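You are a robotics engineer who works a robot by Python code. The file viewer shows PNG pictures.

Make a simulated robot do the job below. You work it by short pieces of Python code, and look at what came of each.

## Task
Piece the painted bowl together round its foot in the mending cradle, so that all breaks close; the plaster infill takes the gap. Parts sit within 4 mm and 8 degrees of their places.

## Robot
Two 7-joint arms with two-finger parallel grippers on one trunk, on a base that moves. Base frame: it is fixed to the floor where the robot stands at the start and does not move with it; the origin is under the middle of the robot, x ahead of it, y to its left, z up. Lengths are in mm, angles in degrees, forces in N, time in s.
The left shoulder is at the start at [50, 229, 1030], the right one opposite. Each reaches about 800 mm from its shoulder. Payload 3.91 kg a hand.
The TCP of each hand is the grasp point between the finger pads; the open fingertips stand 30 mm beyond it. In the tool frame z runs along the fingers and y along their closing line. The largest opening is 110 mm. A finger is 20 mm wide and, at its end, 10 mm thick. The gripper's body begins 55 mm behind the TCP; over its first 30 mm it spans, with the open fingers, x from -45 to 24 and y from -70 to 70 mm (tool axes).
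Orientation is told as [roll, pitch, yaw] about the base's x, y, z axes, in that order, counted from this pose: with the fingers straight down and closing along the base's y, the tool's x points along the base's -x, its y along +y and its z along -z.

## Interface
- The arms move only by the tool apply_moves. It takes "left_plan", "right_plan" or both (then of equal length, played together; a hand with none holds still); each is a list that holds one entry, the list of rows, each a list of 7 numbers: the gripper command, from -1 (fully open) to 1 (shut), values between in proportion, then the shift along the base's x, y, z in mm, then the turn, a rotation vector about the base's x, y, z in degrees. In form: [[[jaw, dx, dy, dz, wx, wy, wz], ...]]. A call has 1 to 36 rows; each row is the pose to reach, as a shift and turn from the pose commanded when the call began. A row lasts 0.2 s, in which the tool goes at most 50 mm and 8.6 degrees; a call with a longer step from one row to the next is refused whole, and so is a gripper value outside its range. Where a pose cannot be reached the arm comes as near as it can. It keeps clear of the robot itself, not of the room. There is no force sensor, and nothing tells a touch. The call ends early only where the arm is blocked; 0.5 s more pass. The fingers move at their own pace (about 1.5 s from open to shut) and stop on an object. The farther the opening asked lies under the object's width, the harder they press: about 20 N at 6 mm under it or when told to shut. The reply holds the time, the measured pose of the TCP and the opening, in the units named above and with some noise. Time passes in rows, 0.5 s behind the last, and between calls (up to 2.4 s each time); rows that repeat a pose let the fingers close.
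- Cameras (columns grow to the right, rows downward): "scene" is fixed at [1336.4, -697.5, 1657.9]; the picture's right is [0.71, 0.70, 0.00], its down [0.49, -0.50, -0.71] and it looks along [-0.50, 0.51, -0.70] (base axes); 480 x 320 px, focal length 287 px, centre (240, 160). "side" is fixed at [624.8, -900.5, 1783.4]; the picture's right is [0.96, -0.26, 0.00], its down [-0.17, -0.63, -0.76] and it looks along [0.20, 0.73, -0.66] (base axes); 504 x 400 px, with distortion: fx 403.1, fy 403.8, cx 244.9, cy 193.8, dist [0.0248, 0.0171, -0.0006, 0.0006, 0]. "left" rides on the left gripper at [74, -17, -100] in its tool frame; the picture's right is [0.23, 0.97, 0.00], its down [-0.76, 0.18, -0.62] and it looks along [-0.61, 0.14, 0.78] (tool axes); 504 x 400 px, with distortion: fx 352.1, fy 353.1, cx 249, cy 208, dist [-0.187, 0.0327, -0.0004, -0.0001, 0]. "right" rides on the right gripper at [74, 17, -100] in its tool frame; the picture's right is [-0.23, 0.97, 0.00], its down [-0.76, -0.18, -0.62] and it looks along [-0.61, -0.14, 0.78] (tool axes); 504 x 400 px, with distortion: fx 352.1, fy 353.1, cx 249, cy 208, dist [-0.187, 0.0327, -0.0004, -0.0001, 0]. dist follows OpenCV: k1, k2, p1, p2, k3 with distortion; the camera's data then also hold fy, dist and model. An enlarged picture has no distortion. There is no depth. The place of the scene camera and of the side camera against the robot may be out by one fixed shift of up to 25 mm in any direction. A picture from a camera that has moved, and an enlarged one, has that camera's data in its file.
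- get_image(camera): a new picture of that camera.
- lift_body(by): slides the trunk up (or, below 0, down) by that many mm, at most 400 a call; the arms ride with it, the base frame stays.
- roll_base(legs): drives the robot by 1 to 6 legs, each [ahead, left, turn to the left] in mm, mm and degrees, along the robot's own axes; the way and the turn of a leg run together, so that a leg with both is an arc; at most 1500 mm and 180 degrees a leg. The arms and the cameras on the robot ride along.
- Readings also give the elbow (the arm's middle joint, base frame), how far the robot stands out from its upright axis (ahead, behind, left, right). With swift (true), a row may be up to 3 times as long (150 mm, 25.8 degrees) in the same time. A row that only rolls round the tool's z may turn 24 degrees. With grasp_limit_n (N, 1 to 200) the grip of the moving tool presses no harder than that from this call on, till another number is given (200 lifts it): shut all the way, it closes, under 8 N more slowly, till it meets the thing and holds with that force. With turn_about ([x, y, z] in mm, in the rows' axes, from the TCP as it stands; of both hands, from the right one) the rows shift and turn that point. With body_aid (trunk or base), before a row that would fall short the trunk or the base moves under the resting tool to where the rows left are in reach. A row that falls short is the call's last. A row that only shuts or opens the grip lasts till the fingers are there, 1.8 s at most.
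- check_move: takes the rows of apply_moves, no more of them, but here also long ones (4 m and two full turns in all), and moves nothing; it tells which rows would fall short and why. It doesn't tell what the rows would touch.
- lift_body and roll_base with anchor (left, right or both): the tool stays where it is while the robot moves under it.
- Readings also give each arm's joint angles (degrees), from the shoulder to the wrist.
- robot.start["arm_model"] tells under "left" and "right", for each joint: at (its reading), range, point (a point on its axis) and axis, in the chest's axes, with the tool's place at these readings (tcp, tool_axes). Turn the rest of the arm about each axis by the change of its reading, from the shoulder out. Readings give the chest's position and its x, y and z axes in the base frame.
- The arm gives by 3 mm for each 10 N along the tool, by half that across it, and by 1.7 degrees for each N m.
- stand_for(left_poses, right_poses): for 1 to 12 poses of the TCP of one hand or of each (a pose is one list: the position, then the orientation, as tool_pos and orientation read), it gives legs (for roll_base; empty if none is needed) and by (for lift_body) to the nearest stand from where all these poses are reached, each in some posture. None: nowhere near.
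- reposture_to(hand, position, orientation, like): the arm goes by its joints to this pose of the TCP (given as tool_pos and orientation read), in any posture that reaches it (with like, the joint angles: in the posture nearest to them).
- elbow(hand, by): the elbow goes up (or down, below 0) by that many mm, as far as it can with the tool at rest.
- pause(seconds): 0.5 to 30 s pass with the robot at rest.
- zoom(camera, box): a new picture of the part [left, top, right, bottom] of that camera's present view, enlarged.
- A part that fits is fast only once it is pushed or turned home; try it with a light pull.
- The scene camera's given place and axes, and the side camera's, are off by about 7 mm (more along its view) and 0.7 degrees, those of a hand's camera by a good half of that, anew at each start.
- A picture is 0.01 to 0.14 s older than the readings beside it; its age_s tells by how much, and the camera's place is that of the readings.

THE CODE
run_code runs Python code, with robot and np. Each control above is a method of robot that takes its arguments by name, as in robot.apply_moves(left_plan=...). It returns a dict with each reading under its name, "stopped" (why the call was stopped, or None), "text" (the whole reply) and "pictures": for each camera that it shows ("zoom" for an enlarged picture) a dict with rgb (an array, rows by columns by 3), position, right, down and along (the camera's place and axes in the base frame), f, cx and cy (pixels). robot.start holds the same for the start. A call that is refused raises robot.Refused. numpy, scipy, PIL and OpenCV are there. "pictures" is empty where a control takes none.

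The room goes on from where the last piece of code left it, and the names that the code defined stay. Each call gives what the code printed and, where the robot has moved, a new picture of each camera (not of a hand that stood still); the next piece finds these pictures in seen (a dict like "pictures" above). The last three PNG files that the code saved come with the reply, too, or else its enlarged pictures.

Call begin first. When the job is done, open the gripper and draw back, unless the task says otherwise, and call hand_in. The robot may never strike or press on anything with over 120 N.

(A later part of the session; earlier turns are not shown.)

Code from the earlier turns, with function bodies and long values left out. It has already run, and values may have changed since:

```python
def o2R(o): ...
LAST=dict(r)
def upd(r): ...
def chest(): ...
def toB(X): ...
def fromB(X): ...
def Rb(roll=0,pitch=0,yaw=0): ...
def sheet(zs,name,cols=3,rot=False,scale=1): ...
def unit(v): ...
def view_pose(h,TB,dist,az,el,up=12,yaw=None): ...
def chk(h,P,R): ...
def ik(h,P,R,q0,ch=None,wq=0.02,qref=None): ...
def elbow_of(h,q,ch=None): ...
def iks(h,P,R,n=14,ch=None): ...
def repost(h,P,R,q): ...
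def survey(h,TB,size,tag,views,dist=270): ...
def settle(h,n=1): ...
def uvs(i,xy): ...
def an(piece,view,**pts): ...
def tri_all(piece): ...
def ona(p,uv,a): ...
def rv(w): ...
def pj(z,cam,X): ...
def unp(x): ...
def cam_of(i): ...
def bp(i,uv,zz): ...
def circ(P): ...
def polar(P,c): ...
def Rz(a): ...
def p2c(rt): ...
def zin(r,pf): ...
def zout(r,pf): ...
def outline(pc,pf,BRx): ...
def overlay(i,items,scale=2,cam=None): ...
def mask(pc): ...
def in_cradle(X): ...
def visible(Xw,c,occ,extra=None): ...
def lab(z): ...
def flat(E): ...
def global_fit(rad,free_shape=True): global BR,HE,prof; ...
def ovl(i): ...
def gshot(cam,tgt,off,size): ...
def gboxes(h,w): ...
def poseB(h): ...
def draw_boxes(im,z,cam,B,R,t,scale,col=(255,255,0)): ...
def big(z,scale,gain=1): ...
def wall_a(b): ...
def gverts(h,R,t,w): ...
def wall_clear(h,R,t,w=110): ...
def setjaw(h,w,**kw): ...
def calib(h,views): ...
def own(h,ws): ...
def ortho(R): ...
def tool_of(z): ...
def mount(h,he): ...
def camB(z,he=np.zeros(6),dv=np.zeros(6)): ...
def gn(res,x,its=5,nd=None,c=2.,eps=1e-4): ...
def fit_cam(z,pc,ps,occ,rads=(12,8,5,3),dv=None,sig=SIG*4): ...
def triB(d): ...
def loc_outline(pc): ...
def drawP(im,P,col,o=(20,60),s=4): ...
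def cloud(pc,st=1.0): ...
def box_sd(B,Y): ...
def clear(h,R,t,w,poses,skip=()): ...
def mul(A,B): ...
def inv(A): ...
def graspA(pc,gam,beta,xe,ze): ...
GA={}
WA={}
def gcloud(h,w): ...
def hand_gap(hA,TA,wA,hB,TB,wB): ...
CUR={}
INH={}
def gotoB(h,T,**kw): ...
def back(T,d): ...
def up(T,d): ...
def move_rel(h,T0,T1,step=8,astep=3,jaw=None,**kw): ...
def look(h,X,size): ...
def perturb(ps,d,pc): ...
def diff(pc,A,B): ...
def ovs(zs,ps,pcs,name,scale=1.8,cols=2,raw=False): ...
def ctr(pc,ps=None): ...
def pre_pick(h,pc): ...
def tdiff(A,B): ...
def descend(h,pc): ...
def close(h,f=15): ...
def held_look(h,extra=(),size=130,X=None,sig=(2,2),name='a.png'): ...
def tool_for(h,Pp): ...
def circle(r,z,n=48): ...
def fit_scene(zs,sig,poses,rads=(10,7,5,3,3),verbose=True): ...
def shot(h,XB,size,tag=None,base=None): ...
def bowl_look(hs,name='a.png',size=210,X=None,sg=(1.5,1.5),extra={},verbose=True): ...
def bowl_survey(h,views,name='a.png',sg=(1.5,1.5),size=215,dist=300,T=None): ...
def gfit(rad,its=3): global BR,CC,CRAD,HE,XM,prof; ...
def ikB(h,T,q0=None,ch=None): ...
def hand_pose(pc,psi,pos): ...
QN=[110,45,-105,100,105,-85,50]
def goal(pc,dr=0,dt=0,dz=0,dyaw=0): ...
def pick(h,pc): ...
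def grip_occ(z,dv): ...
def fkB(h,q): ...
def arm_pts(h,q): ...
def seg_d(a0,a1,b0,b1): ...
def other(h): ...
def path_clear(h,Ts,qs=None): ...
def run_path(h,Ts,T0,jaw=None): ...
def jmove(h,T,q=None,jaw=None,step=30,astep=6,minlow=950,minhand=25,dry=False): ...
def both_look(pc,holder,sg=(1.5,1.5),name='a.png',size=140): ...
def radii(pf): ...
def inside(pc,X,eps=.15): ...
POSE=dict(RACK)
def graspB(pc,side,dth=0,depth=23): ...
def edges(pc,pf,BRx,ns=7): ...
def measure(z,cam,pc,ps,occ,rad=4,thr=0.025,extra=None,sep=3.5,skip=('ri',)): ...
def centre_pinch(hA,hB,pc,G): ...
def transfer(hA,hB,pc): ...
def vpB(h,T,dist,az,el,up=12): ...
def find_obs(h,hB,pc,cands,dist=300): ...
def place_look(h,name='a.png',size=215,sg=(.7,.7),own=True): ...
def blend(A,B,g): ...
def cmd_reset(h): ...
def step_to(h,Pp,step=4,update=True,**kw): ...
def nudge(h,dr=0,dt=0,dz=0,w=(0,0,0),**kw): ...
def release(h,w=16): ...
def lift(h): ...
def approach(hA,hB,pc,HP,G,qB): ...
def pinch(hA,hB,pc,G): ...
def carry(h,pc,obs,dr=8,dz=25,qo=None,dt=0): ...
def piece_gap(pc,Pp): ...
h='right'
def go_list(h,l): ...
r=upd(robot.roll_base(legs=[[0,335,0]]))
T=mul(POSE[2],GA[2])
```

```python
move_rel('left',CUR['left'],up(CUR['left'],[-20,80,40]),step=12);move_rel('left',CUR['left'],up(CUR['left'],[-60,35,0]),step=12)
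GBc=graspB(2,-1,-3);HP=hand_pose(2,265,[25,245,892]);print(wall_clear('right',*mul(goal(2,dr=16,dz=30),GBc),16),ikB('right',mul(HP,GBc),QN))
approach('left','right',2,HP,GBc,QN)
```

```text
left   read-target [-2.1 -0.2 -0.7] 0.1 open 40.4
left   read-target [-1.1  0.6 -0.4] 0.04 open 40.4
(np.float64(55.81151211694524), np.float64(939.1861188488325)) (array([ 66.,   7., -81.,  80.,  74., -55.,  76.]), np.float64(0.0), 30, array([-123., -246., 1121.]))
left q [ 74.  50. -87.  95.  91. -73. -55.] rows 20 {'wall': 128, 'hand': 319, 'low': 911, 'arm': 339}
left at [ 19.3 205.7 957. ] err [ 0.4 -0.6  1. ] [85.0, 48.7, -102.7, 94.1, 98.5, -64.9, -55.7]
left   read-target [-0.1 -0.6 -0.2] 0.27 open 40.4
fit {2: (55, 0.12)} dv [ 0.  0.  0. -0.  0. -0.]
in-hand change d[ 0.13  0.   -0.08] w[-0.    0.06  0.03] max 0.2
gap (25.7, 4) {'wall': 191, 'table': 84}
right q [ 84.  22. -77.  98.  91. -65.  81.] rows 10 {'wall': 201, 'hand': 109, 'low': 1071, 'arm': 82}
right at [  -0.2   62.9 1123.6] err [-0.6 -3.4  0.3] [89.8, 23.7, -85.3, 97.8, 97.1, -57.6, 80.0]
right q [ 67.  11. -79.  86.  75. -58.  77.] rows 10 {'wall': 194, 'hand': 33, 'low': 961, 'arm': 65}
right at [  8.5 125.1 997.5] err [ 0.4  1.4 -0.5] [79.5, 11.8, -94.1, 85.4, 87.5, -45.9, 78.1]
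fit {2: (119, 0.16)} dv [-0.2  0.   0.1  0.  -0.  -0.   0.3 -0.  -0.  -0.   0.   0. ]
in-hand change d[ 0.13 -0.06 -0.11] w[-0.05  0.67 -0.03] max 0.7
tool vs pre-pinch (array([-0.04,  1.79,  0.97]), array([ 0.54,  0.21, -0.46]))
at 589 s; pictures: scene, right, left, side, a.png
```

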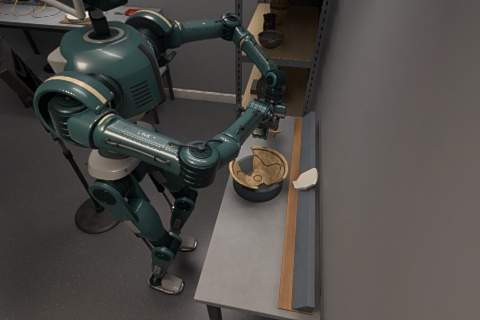

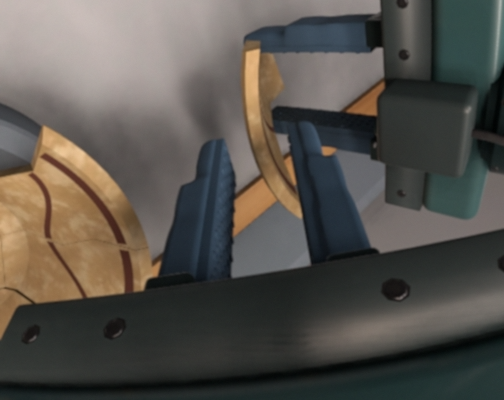

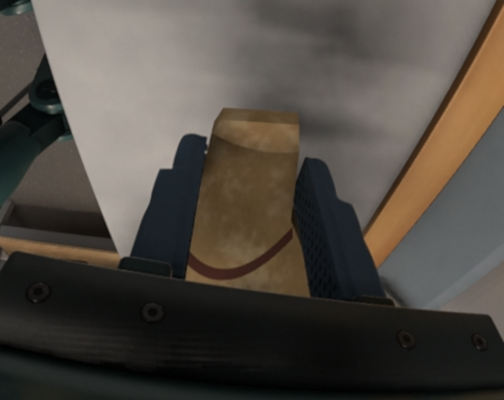

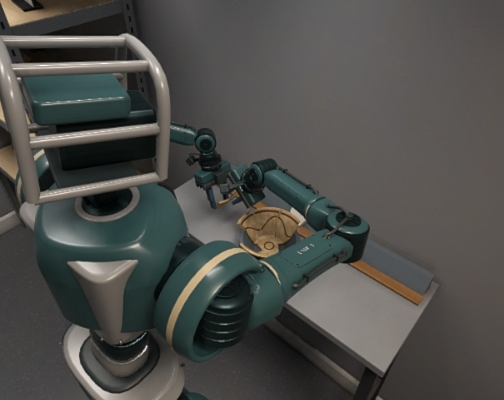

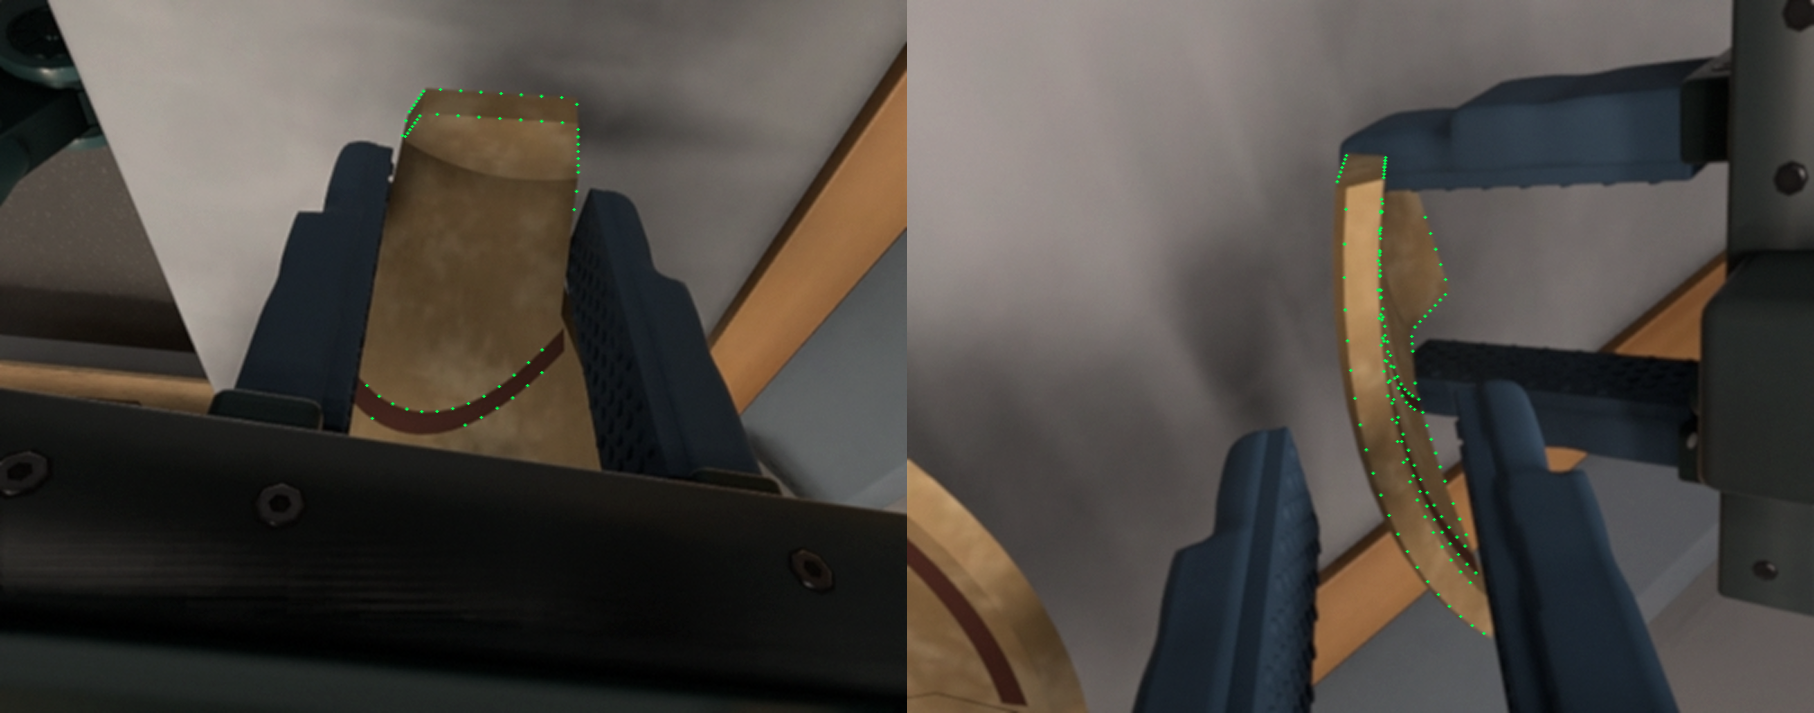

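```python
pinch('left','right',2,GBc)
def best_dt(pc,dr,dz,nb):
    b=None
    for dt in np.arange(-3,3.1,.5):
        g=piece_gap(pc,goal(pc,dr=dr,dz=dz,dt=dt));m=min(g.get(k,12) for k in nb)
        if b is None or m>b[0]: b=(m,dt,g)
    return b
for dr,dz in((24,55),(24,45),(24,36),(18,42),(18,34),(18,28),(14,22),(9,14.5),(5,8.5),(2.5,5)): print(dr,dz,best_dt(2,dr,dz,(6,1)))
```

```text
right   read-target [0.5 1.5 0.2] 0.64 open 24.5
fit {2: (110, 0.18)} dv [ 0.   0.1  0.1  0.  -0.  -0.  -0.  -0.2 -0.2 -0.   0.   0. ]
in-hand change d[ 0.01 -0.02  0.02] w[ 0.04 -0.04  0.01] max 0.1
tool vs pinch (array([-0.12,  0.44, -0.02]), array([ 0.57, -0.08,  0.06]))
opening 7.7 None
left   read-target [ 0.9  0.2 -0.9] 0.33 open 53.6
fit {2: (177, 0.15)} dv [ 0.1  0.3  0.1 -0.   0.   0.  -0.2 -0.3 -0.  -0.  -0.  -0. ]
in-hand change d[ 0.03  0.24 -0.74] w[-0.83 -0.2  -1.22] max 1.9
vs planned pinch d[-0.03  0.06 -0.71] w[-0.83  0.37 -1.12] max 2.0 7.7
24 55 (12, np.float64(-3.0), {'c': 23.7})
24 45 (8.5, np.float64(-1.0), {1: 8.5, 6: 8.5, 'c': 13.9})
24 36 (4.2, np.float64(-1.0), {1: 4.2, 6: 4.5, 'c': 4.9})
18 42 (6.8, np.float64(-1.0), {1: 7.1, 6: 6.8, 'c': 18.8})
18 34 (2.2, np.float64(-1.0), {1: 2.3, 6: 2.2, 'c': 10.8})
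18 28 (1.2, np.float64(-1.0), {1: 1.5, 6: 1.2, 'c': 4.8})
14 22 (0.7, np.float64(-1.0), {1: 1.1, 6: 0.7, 'c': 4.0})
9 14.5 (0.3, np.float64(-0.5), {1: 0.3, 6: 0.4, 'f': 11.0, 'c': 3.0})
5 8.5 (-0.7, np.float64(-0.5), {1: -0.5, 6: -0.7, 'f': 5.0, 'c': 2.2})
2.5 5 (-0.7, np.float64(-0.5), {1: -0.6, 6: -0.7, 'f': 2.4, 'c': 2.0})
at 597 s; pictures: scene, right, left, side, a.png
```

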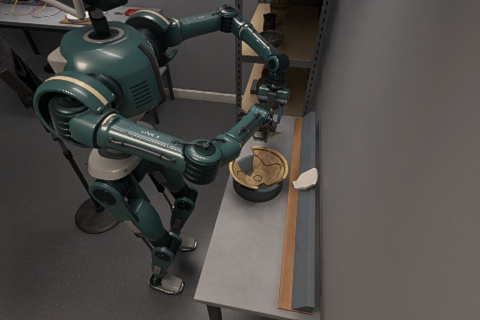

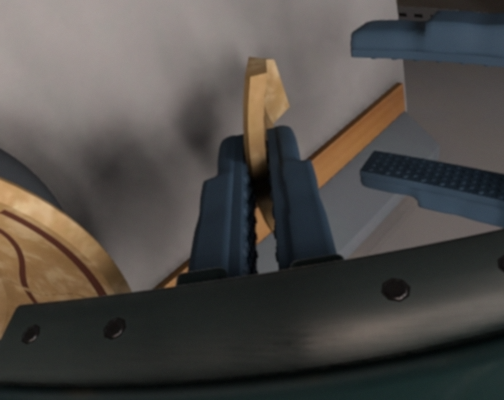

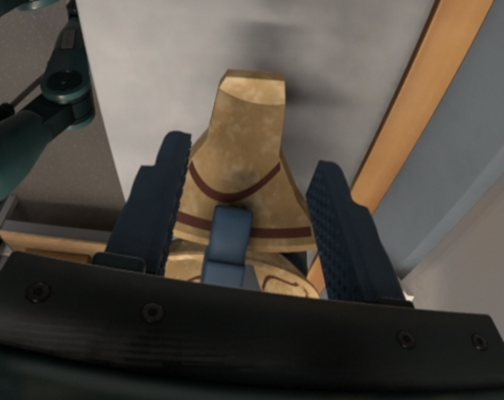

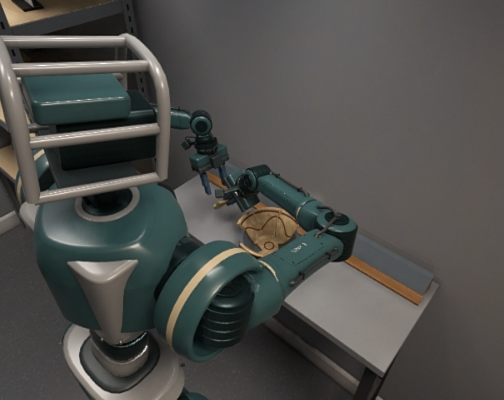

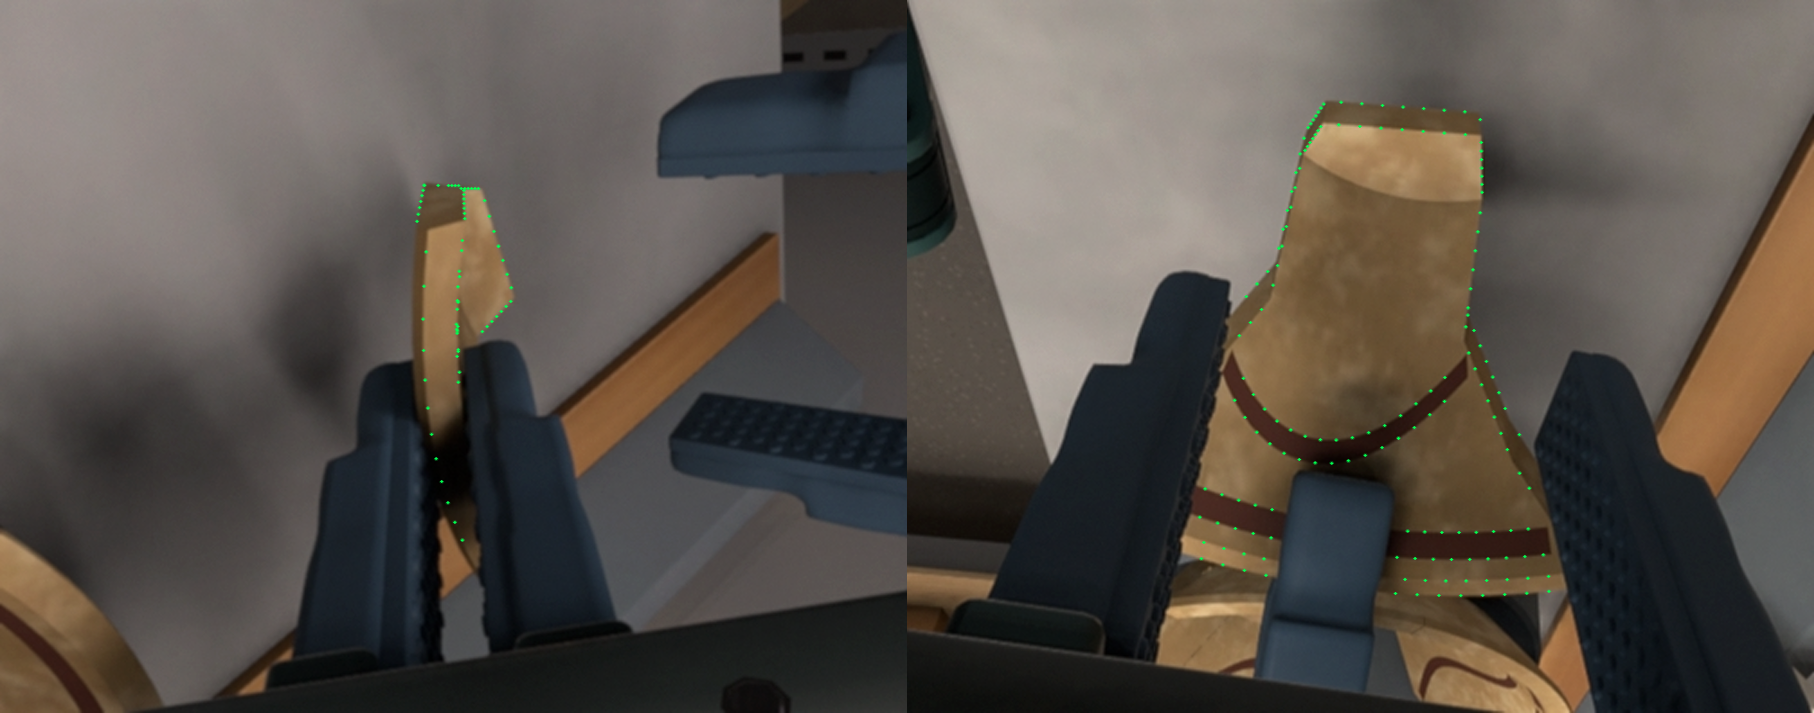

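```python
zs=carry('right',2,(-55,60),dr=22,dz=52,dt=-1);h='right'
zs=go_list(h,[(22,42,-1),(22,33.5,-1),(16,24.5,-.8)])
```

```text
left   read-target [ 0.8 -1.6  0.2] 0.1 open 110.1
right   read-target [ 0.7 -0.8  2.1] 0.09 open 7.7
right q [ 80.  31. -82.  67. 118. -86.   3.] rows 14 {'wall': 53, 'hand': 60, 'low': 957, 'arm': 119}
right at [  66.3 -115.3 1040.6] err [ 1.   2.1 -2.2] [79.1, 30.7, -80.7, 65.9, 117.2, -86.6, 2.3]
left q [104.  25. -98.  99. 106. -81.  15.] rows 8 {'wall': 154, 'hand': 132, 'low': 1012, 'arm': 192}
left at [ -27.6   39.8 1108.2] err [-1.5 -0.3 -0.6] [106.5, 24.6, -100.6, 99.5, 108.3, -78.5, 15.0]
left q [ 98.  25. -98. 100. 101. -79.  16.] rows 4 {'wall': 193, 'hand': 120, 'low': 1032, 'arm': 177}
left at [ -25.8   42.5 1069.2] err [0.3 2.4 0.4] [102.8, 24.4, -103.6, 100.0, 104.5, -74.7, 14.5]
right   read-target [-0.7 -3.   0.8] 0.17 open 7.7
fit {'c': (66, 0.27), 'f': (171, 0.17), 2: (98, 0.1), 1: (195, 0.11), 0: (199, 0.19), 5: (270, 0.18), 4: (284, 0.19), 6: (206, 0.18)} dv [ 0.2 -0.1  0.8 -0.  -0.1  0.   0.7 -0.3  0.7  0.   0.  -0. ]
   in-hand change d[0.12 0.09 0.09] w[-0.18  0.05 -0.07] max 0.3
   f d[0.29 0.05 0.08] w[-0.02  0.02  1.5 ] max 1.2
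   2 d[24.67 -2.38 53.78] w[-0.19  0.1  -0.17] max 59.3
   1 d[ 0.09 -0.61  0.21] w[-1.26  1.19 -0.  ] max 2.1
   0 d[-0.22  0.64 -0.5 ] w[0.27 1.26 0.38] max 1.5
   5 d[ 0.15 -0.36 -0.04] w[-0.42  0.91  0.1 ] max 1.0
   4 d[ 0.62  0.03 -0.01] w[-0.11  0.17  0.21] max 0.9
   6 d[ 0.15  0.65 -0.11] w[0.03 0.48 0.29] max 1.0
right   read-target [-0.2  0.9 -0.6] 0.32 open 7.7
fit {'c': (63, 0.24), 'f': (175, 0.16), 2: (130, 0.13), 1: (203, 0.09), 0: (199, 0.21), 5: (286, 0.18), 4: (296, 0.18), 6: (206, 0.17)} dv [ 0.3 -0.1  0.5 -0.  -0.1  0.1  0.4 -0.   0.6  0.   0.  -0.1]
   in-hand change d[ 0.09 -0.08  0.11] w[ 0.05 -0.03 -0.09] max 0.3
   f d[0.34 0.06 0.08] w[-0.02  0.02  1.8 ] max 1.4
   2 d[21.12 -1.19 41.51] w[0.16 0.   0.08] max 46.7
   1 d[ 0.31 -0.62 -0.08] w[-1.23  0.83  0.11] max 1.7
   0 d[-0.39  0.67 -0.4 ] w[0.44 1.14 0.61] max 1.6
   5 d[ 0.19 -0.37 -0.02] w[-0.36  0.85  0.06] max 0.9
   4 d[ 0.53  0.2  -0.02] w[0.07 0.38 0.21] max 1.0
   6 d[ 0.02  0.75 -0.18] w[-0.07  0.52  0.2 ] max 1.1
gaps {1: 6.7, 6: 6.3, 'c': 14.2}
right   read-target [-0.3  1.3 -0.3] 0.17 open 7.7
fit {'c': (58, 0.19), 'f': (176, 0.18), 2: (131, 0.12), 1: (216, 0.12), 0: (199, 0.22), 5: (295, 0.17), 4: (294, 0.18), 6: (201, 0.15)} dv [ 0.2 -0.1  0.5 -0.1 -0.1  0.   0.7 -0.2  0.3  0.   0.  -0.1]
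   in-hand change d[ 0.05 -0.05  0.05] w[-0.01 -0.03  0.05] max 0.1
   f d[ 0.33 -0.    0.08] w[-0.02  0.02  1.77] max 1.4
   2 d[21.14 -1.11 33.56] w[ 0.14 -0.03  0.12] max 39.7
   1 d[ 0.27 -0.7  -0.08] w[-1.21  0.86  0.12] max 1.8
   0 d[-0.34  0.69 -0.42] w[0.45 1.12 0.59] max 1.6
   5 d[ 0.11 -0.37 -0.05] w[-0.32  0.89  0.01] max 1.0
   4 d[ 0.46  0.14 -0.04] w[0.06 0.42 0.16] max 0.9
   6 d[ 0.15  0.72 -0.23] w[-0.13  0.37  0.12] max 1.0
gaps {1: 2.5, 6: 2.6, 'c': 6.2}
right   read-target [-1.2 -0.9  0.4] 0.28 open 7.7
fit {'c': (53, 0.13), 'f': (175, 0.16), 2: (147, 0.1), 1: (218, 0.12), 0: (201, 0.22), 5: (299, 0.17), 4: (295, 0.17), 6: (205, 0.2)} dv [ 0.1 -0.2  0.5 -0.1 -0.1  0.   0.7  0.4  0.1  0.1  0.  -0.1]
   in-hand change d[-0.2  0.1 -0.2] w[ 0.02  0.08 -0.01] max 0.3
   f d[ 0.23 -0.24  0.08] w[-0.03  0.02  1.86] max 1.4
   2 d[15.32 -2.05 23.93] w[0.13 0.1  0.1 ] max 28.5
   1 d[ 0.3  -0.92 -0.12] w[-1.29  0.83  0.03] max 1.9
   0 d[-0.19  0.85 -0.43] w[0.47 1.13 0.59] max 1.6
   5 d[-0.02 -0.26  0.01] w[-0.33  0.86  0.01] max 1.0
   4 d[ 0.29  0.06 -0.04] w[0.12 0.47 0.19] max 0.8
   6 d[ 0.31  0.73 -0.18] w[-0.08  0.6   0.17] max 1.2
gaps {1: 2.3, 6: -0.3, 'c': 4.1}
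at 613 s; pictures: scene, right, left, side, a.png
```

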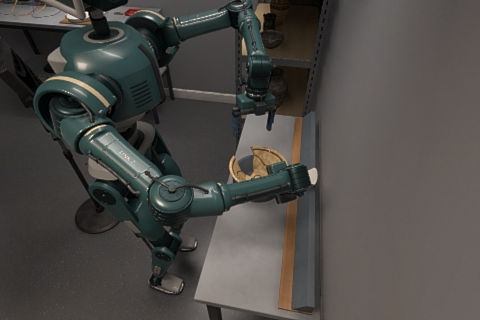

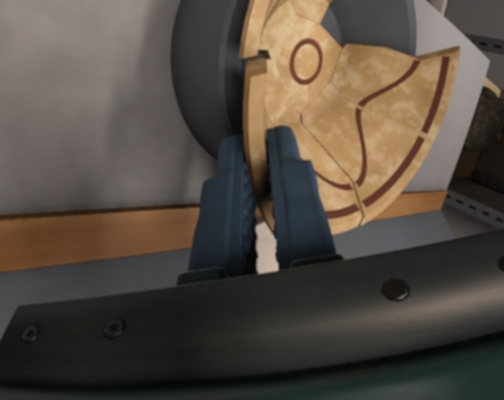

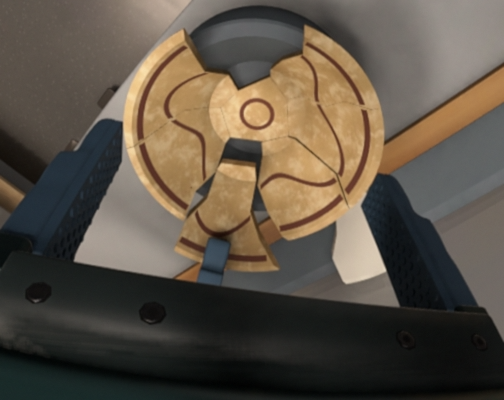

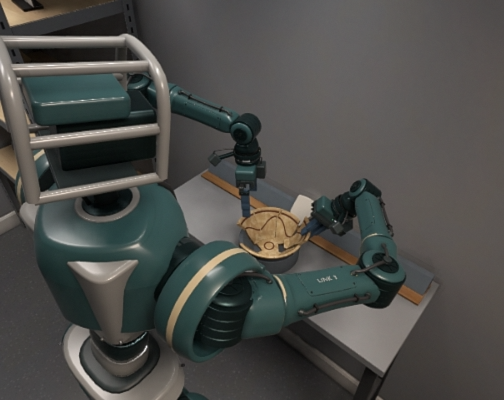

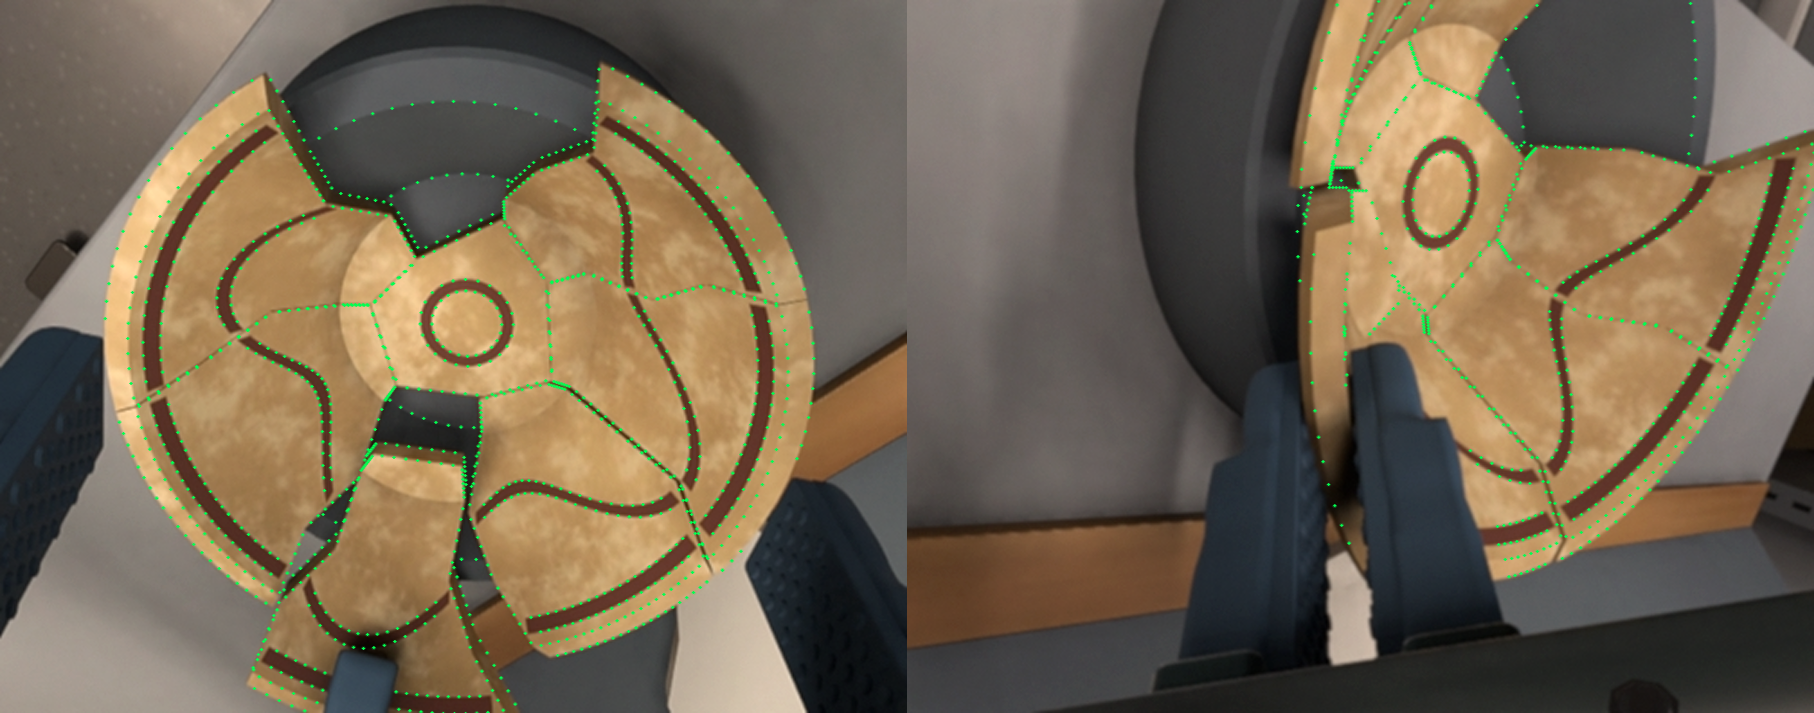

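```python
def go_list(h,l,step=8):
    pc=INH[h][0]
    for k,(dr,dz,dt) in enumerate(l):
        zs=step_to(h,goal(pc,dr=dr,dz=dz,dt=dt),step=step,name='a.png' if k==len(l)-1 else None);print('gaps',piece_gap(pc,POSE[pc]))
    return zs
zs=go_list(h,[(11,17.5,0),(6.5,10.5,.3),(3,5.5,.4)])
```

```text
right   read-target [ 0.7 -0.2  0.2] 0.21 open 7.7
fit {'c': (50, 0.15), 'f': (174, 0.17), 2: (163, 0.12), 1: (219, 0.12), 0: (201, 0.23), 5: (300, 0.17), 4: (292, 0.17), 6: (199, 0.21)} dv [ 0.1 -0.2  0.5 -0.1 -0.1  0.1  0.4 -0.9 -0.1  0.1  0.1 -0.1]
   in-hand change d[ 0.07 -0.09  0.06] w[-0.02 -0.02 -0.  ] max 0.1
   f d[ 0.28 -0.17  0.08] w[-0.03  0.02  1.87] max 1.4
   2 d[11.83 -0.53 18.24] w[0.07 0.07 0.15] max 21.8
   1 d[ 0.31 -0.83 -0.11] w[-1.37  0.86  0.01] max 1.9
   0 d[-0.23  0.85 -0.42] w[0.48 1.14 0.62] max 1.6
   5 d[-0.01 -0.29 -0.01] w[-0.31  0.92 -0.05] max 1.0
   4 d[ 0.43 -0.01 -0.15] w[0.02 0.33 0.2 ] max 0.8
   6 d[ 0.26  0.76 -0.14] w[-0.07  0.51  0.08] max 1.1
gaps {1: 0.6, 6: 0.9, 'c': 3.1}
right   read-target [ 0.5 -0.2  0.4] 0.28 open 7.7
fit {'c': (42, 0.12), 'f': (175, 0.15), 2: (165, 0.16), 1: (229, 0.17), 0: (201, 0.23), 5: (300, 0.15), 4: (287, 0.25), 6: (196, 0.19)} dv [ 0.  -0.3  0.6 -0.1 -0.1  0.   0.4  0.1  0.3  0.   0.1 -0.1]
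   in-hand change d[0.06 0.02 0.04] w[ 0.03 -0.07  0.05] max 0.1
   f d[ 0.19 -0.34  0.07] w[-0.03  0.02  1.97] max 1.5
   2 d[ 6.46  0.71 10.8 ] w[0.14 0.01 0.17] max 12.6
   1 d[ 0.47 -0.34 -0.26] w[-0.47  0.61  0.  ] max 1.2
   0 d[-0.11  0.98 -0.48] w[0.47 1.15 0.59] max 1.8
   5 d[-0.14 -0.2   0.  ] w[-0.28  0.88  0.  ] max 1.0
   4 d[ 0.2  -0.22 -0.05] w[-0.26  0.38  0.2 ] max 0.6
   6 d[ 0.47  0.74 -0.17] w[-0.08  0.53  0.05] max 1.2
gaps {1: -0.7, 6: 1.6, 'f': 6.5, 'c': 2.7}
right   read-target [ 0.8 -0.3  0.4] 0.33 open 7.7
fit {'c': (42, 0.1), 'f': (175, 0.16), 2: (150, 0.14), 1: (223, 0.21), 0: (202, 0.21), 5: (295, 0.15), 4: (282, 0.26), 6: (193, 0.19)} dv [ 0.1 -0.4 -0.  -0.1 -0.1  0.1  0.  -0.1 -0.2  0.   0.  -0.1]
   in-hand change d[-0.06 -0.03 -0.05] w[-0.1   0.09 -0.03] max 0.2
   f d[ 0.12 -0.26  0.07] w[-0.03  0.02  2.15] max 1.5
   2 d[2.78 0.73 5.58] w[0.04 0.14 0.14] max 6.3
   1 d[ 0.37 -0.18 -0.54] w[-0.22  0.8   0.2 ] max 1.3
   0 d[-0.19  0.88 -0.36] w[0.49 0.98 0.67] max 1.6
   5 d[-0.17 -0.17  0.04] w[-0.31  0.78 -0.14] max 1.0
   4 d[ 0.01 -0.26  0.01] w[-0.44  0.15 -0.27] max 0.5
   6 d[ 0.32  0.65 -0.31] w[-0.29  0.43 -0.03] max 1.2
gaps {1: -0.7, 6: 1.2, 'f': 2.2, 'c': 2.2}
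at 617 s; pictures: scene, right, side, a.png
```

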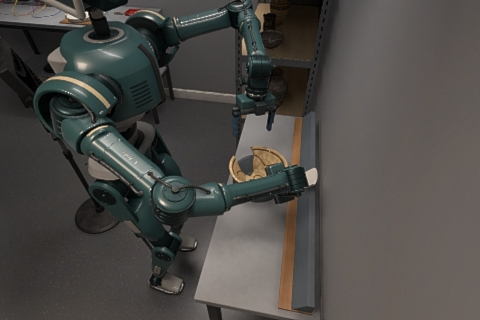

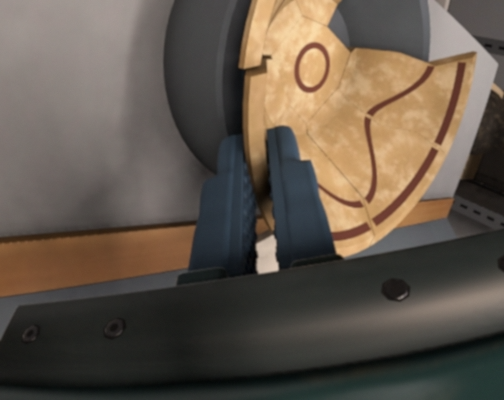

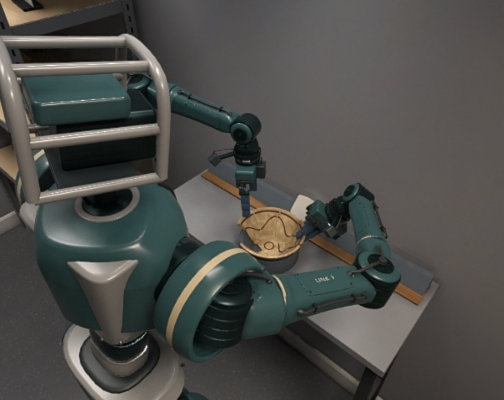

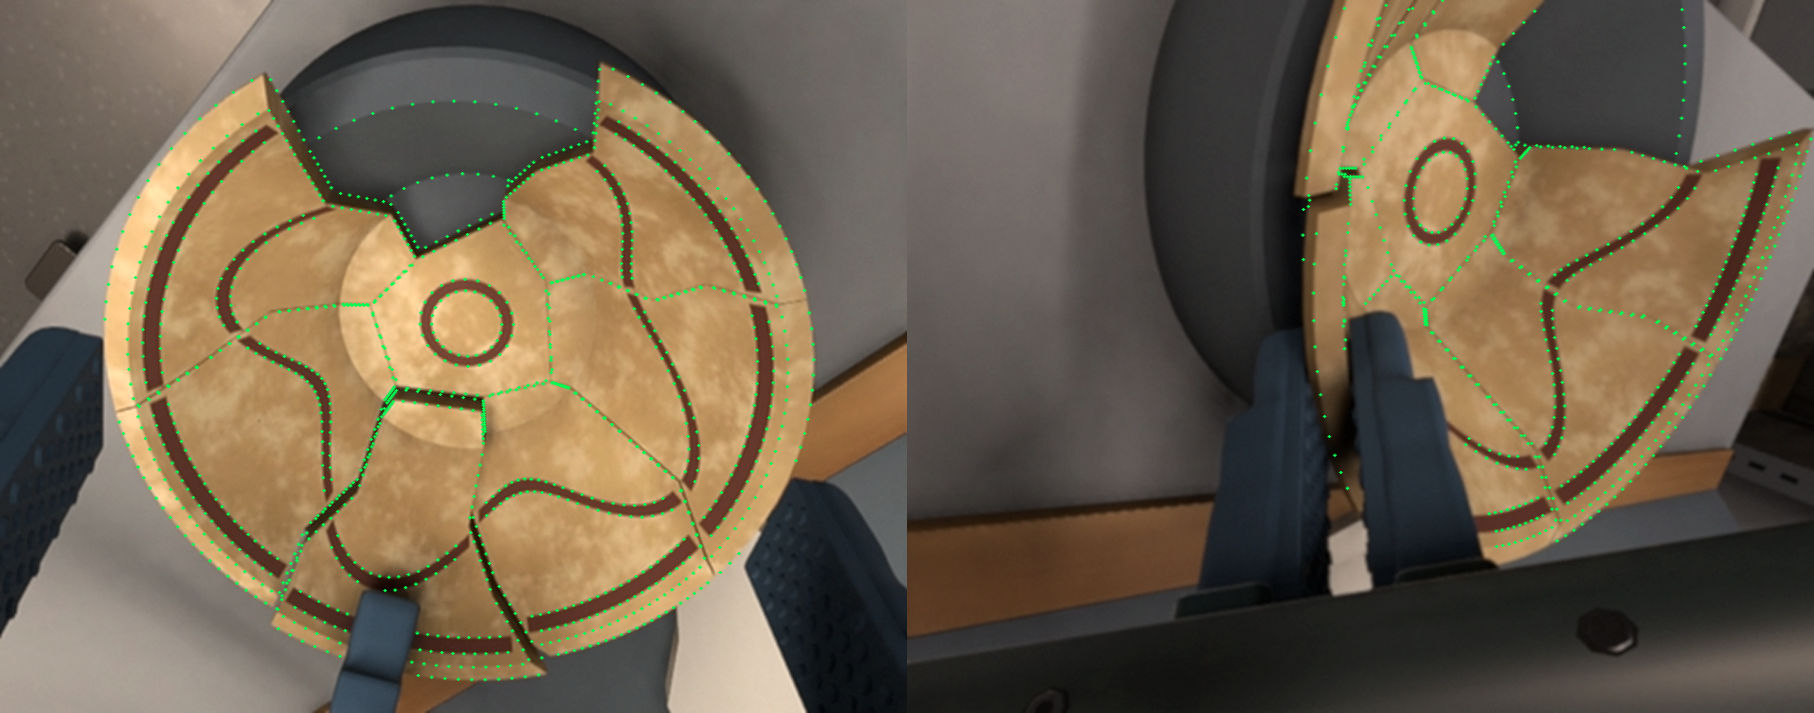

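```python
zs=go_list(h,[(.3,.7,.3)])
```

```text
right   read-target [0.2 1.3 0.2] 0.29 open 7.7
fit {'c': (40, 0.11), 'f': (174, 0.14), 2: (133, 0.15), 1: (232, 0.2), 0: (204, 0.21), 5: (297, 0.15), 4: (279, 0.28), 6: (191, 0.17)} dv [ 0.1 -0.4  0.2 -0.1 -0.1  0.1  0.6  0.1  0.2  0.   0.  -0.1]
   in-hand change d[ 0.52 -0.18  0.08] w[-0.08 -0.51 -0.27] max 1.0
   f d[ 0.11 -0.2   0.07] w[-0.03  0.02  2.05] max 1.4
   2 d[0.69 0.55 1.02] w[ 0.02 -0.46 -0.1 ] max 1.5
   1 d[ 0.35 -0.04 -0.49] w[-0.08  1.12  0.62] max 1.7
   0 d[-0.14  0.91 -0.38] w[0.5  1.02 0.67] max 1.7
   5 d[-0.17 -0.13 -0.09] w[-0.31  0.82 -0.04] max 0.9
   4 d[ 0.05 -0.29 -0.06] w[-0.26  0.29 -0.19] max 0.5
   6 d[ 0.39  0.57 -0.23] w[-0.32  0.17 -0.02] max 1.1
gaps {1: -0.8, 6: 0.7, 'f': 0.7, 'c': -0.4}
at 618 s; pictures: scene, right, side, a.png
```

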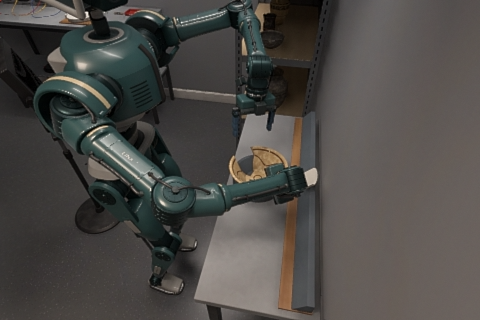

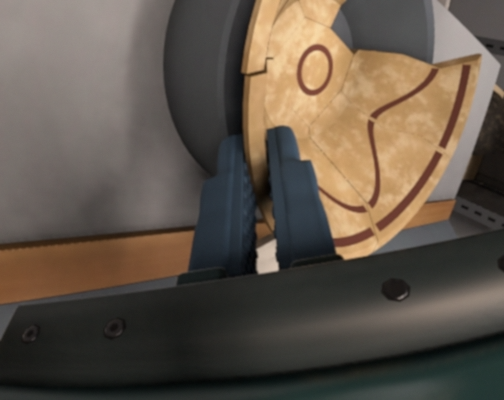

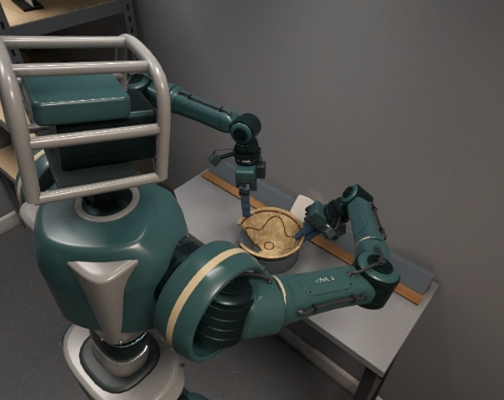

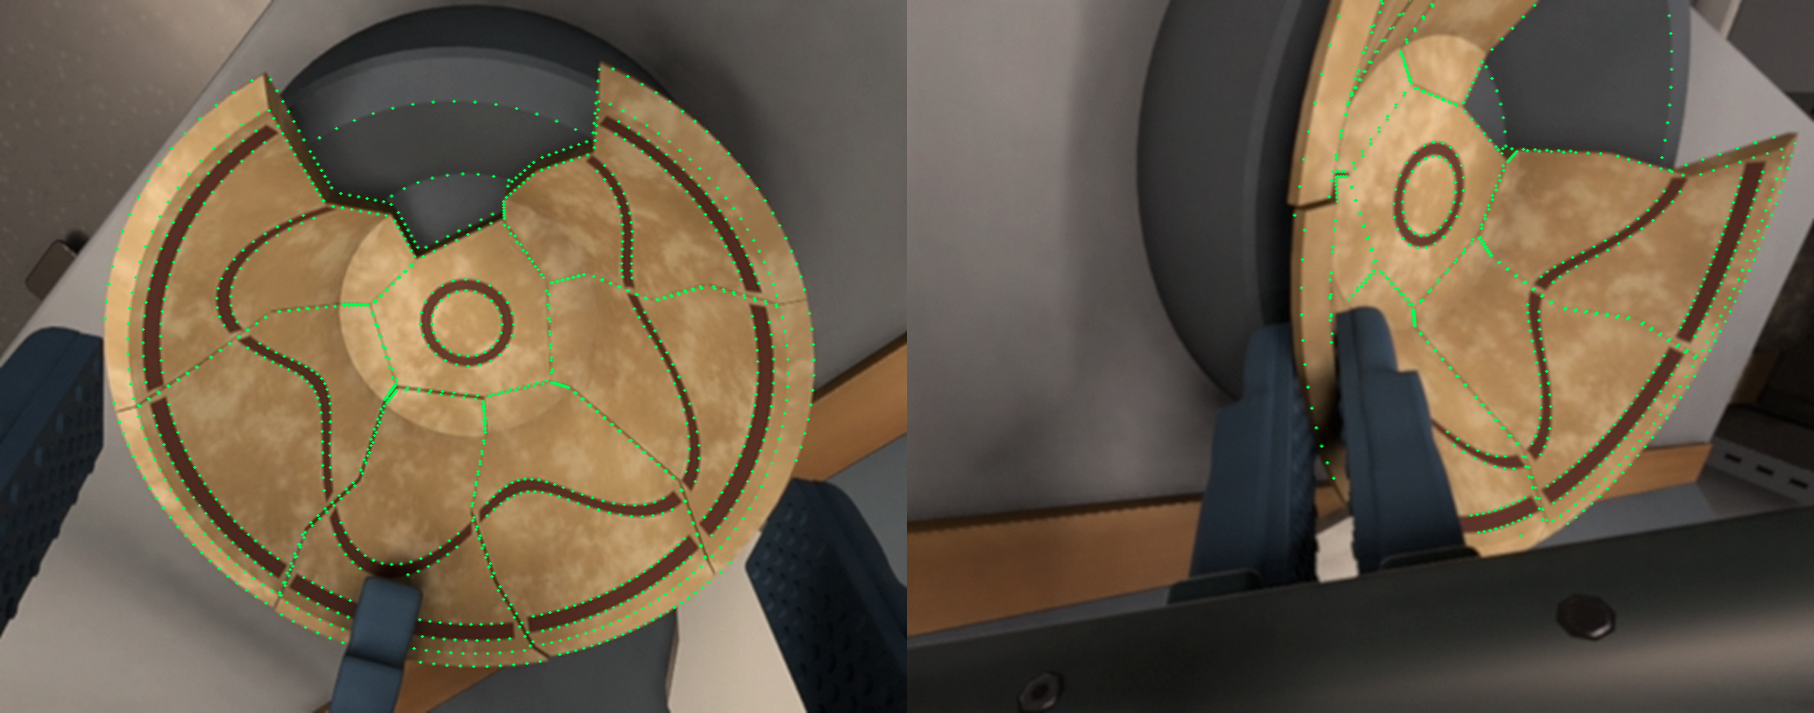

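```python
zs=nudge(h,-0.8,-0.2,-0.9,name=None);zs=release('right')
move_rel('right',CUR['right'],up(CUR['right'],[-30,-60,60]),step=20)
jmove('right',(o2R([0,0,0]),np.array([-20,-280,1100.])),QN,jaw=-1)
zs=bowl_survey('left',[(-60,75),(-110,55),(-20,55),(30,65)],name='b.png',sg=(1,1),size=205,dist=310)
print(piece_gap(3,goal(3)))
```

```text
right   read-target [-0.5 -0.1  0.5] 0.15 open 7.7
fit {'c': (40, 0.14), 'f': (179, 0.22), 2: (154, 0.21), 1: (237, 0.24), 0: (201, 0.23), 5: (306, 0.19), 4: (276, 0.24), 6: (186, 0.23)} dv [ 0.3 -0.6 -0.3 -0.  -0.   0.   0.5  0.2 -0.1 -0.  -0.  -0.1]
   in-hand change d[-0.12 -0.45  0.09] w[ 0.01  0.22 -0.18] max 0.6
   f d[-0.11  0.11  0.07] w[-0.03  0.02  1.65] max 1.1
   2 d[-0.46 -0.48  0.13] w[-0.   -0.39 -0.34] max 1.1
   1 d[-0.01 -0.08 -0.62] w[0.09 1.96 0.81] max 2.3
   0 d[-0.15  0.71 -0.24] w[0.42 0.77 0.7 ] max 1.4
   5 d[-0.25 -0.2  -0.18] w[-0.35  0.75 -0.08] max 0.9
   4 d[-0.05 -0.31 -0.18] w[-0.34  0.18 -0.22] max 0.6
   6 d[-0.11  0.68 -0.12] w[0.18 0.78 0.22] max 1.0
right   read-target [-0.1 -1.2 -1.3] 0.06 open 15.6
fit {'c': (40, 0.1), 'f': (178, 0.21), 1: (220, 0.23), 0: (199, 0.23), 5: (307, 0.18), 4: (287, 0.24), 6: (192, 0.27), 2: (197, 0.21)} dv [ 0.4 -0.5 -0.2 -0.1  0.   0.   0.   0.3  0.2  0.  -0.1  0. ]
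   f d[-0.17  0.22  0.07] w[-0.03  0.02  1.85] max 1.4
   1 d[ 0.22 -0.14 -0.86] w[0.3  2.38 0.97] max 3.0
   0 d[-0.16  0.56 -0.26] w[0.3  0.73 0.45] max 1.1
   5 d[-0.09 -0.31 -0.12] w[-0.39  0.64 -0.15] max 0.8
   4 d[ 0.09 -0.39 -0.1 ] w[-0.34  0.1  -0.36] max 0.7
   6 d[-0.12  0.28 -0.08] w[ 0.31  0.77 -0.33] max 1.1
   2 d[-0.18 -0.76 -0.23] w[-0.26  1.   -0.41] max 1.3
right   read-target [1.  0.8 0.5] 0.05 open 15.6
right q [ 108.   59. -105.  107.   99.  -88.   46.] rows 10 {'wall': 93, 'hand': 161, 'low': 1008, 'arm': 221}
right at [ -21.9 -281.2 1098.5] err [-1.9 -1.2 -1.5] [94.4, 60.3, -87.7, 107.6, 94.0, -95.2, 47.0]
!! left None err [ 0.53 -0.21  3.39] 0.4546322777161138
!! left None err [ 1.71 -0.43 -3.16] 0.2618921734831425
fit {'c': (87, 0.13), 'f': (371, 0.27), 1: (648, 0.19), 0: (613, 0.22), 5: (600, 0.16), 4: (505, 0.23), 6: (584, 0.22), 2: (585, 0.2)} dv [-0.2 -0.1 -0.1  0.   0.  -0.   0.2 -0.2  0.8 -0.1  0.   0.  -0.3 -0.3  0.4  0.  -0.   0.  -0.   0.2  0.5 -0.1 -0.  -0. ]
   f d[-0.06  0.11  0.07] w[-0.03  0.03  0.92] max 0.7
   1 d[0.2  0.18 0.15] w[0.36 0.99 0.56] max 1.2
   0 d[0.03 0.58 0.09] w[0.2  0.8  0.28] max 1.0
   5 d[ 0.1  -0.29  0.  ] w[-0.11  0.38  0.06] max 0.5
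   4 d[ 0.29 -0.58  0.01] w[-0.36  0.31 -0.23] max 0.9
   6 d[ 0.39  0.22 -0.12] w[ 0.35  0.47 -0.13] max 0.8
   2 d[ 0.17 -0.57  0.12] w[-0.64  1.06 -0.59] max 1.6
{0: 0.7, 5: 0.6, 'f': -3.9, 'c': 0.0}
at 637 s; pictures: scene, right, left, side, a.png, b.png
```

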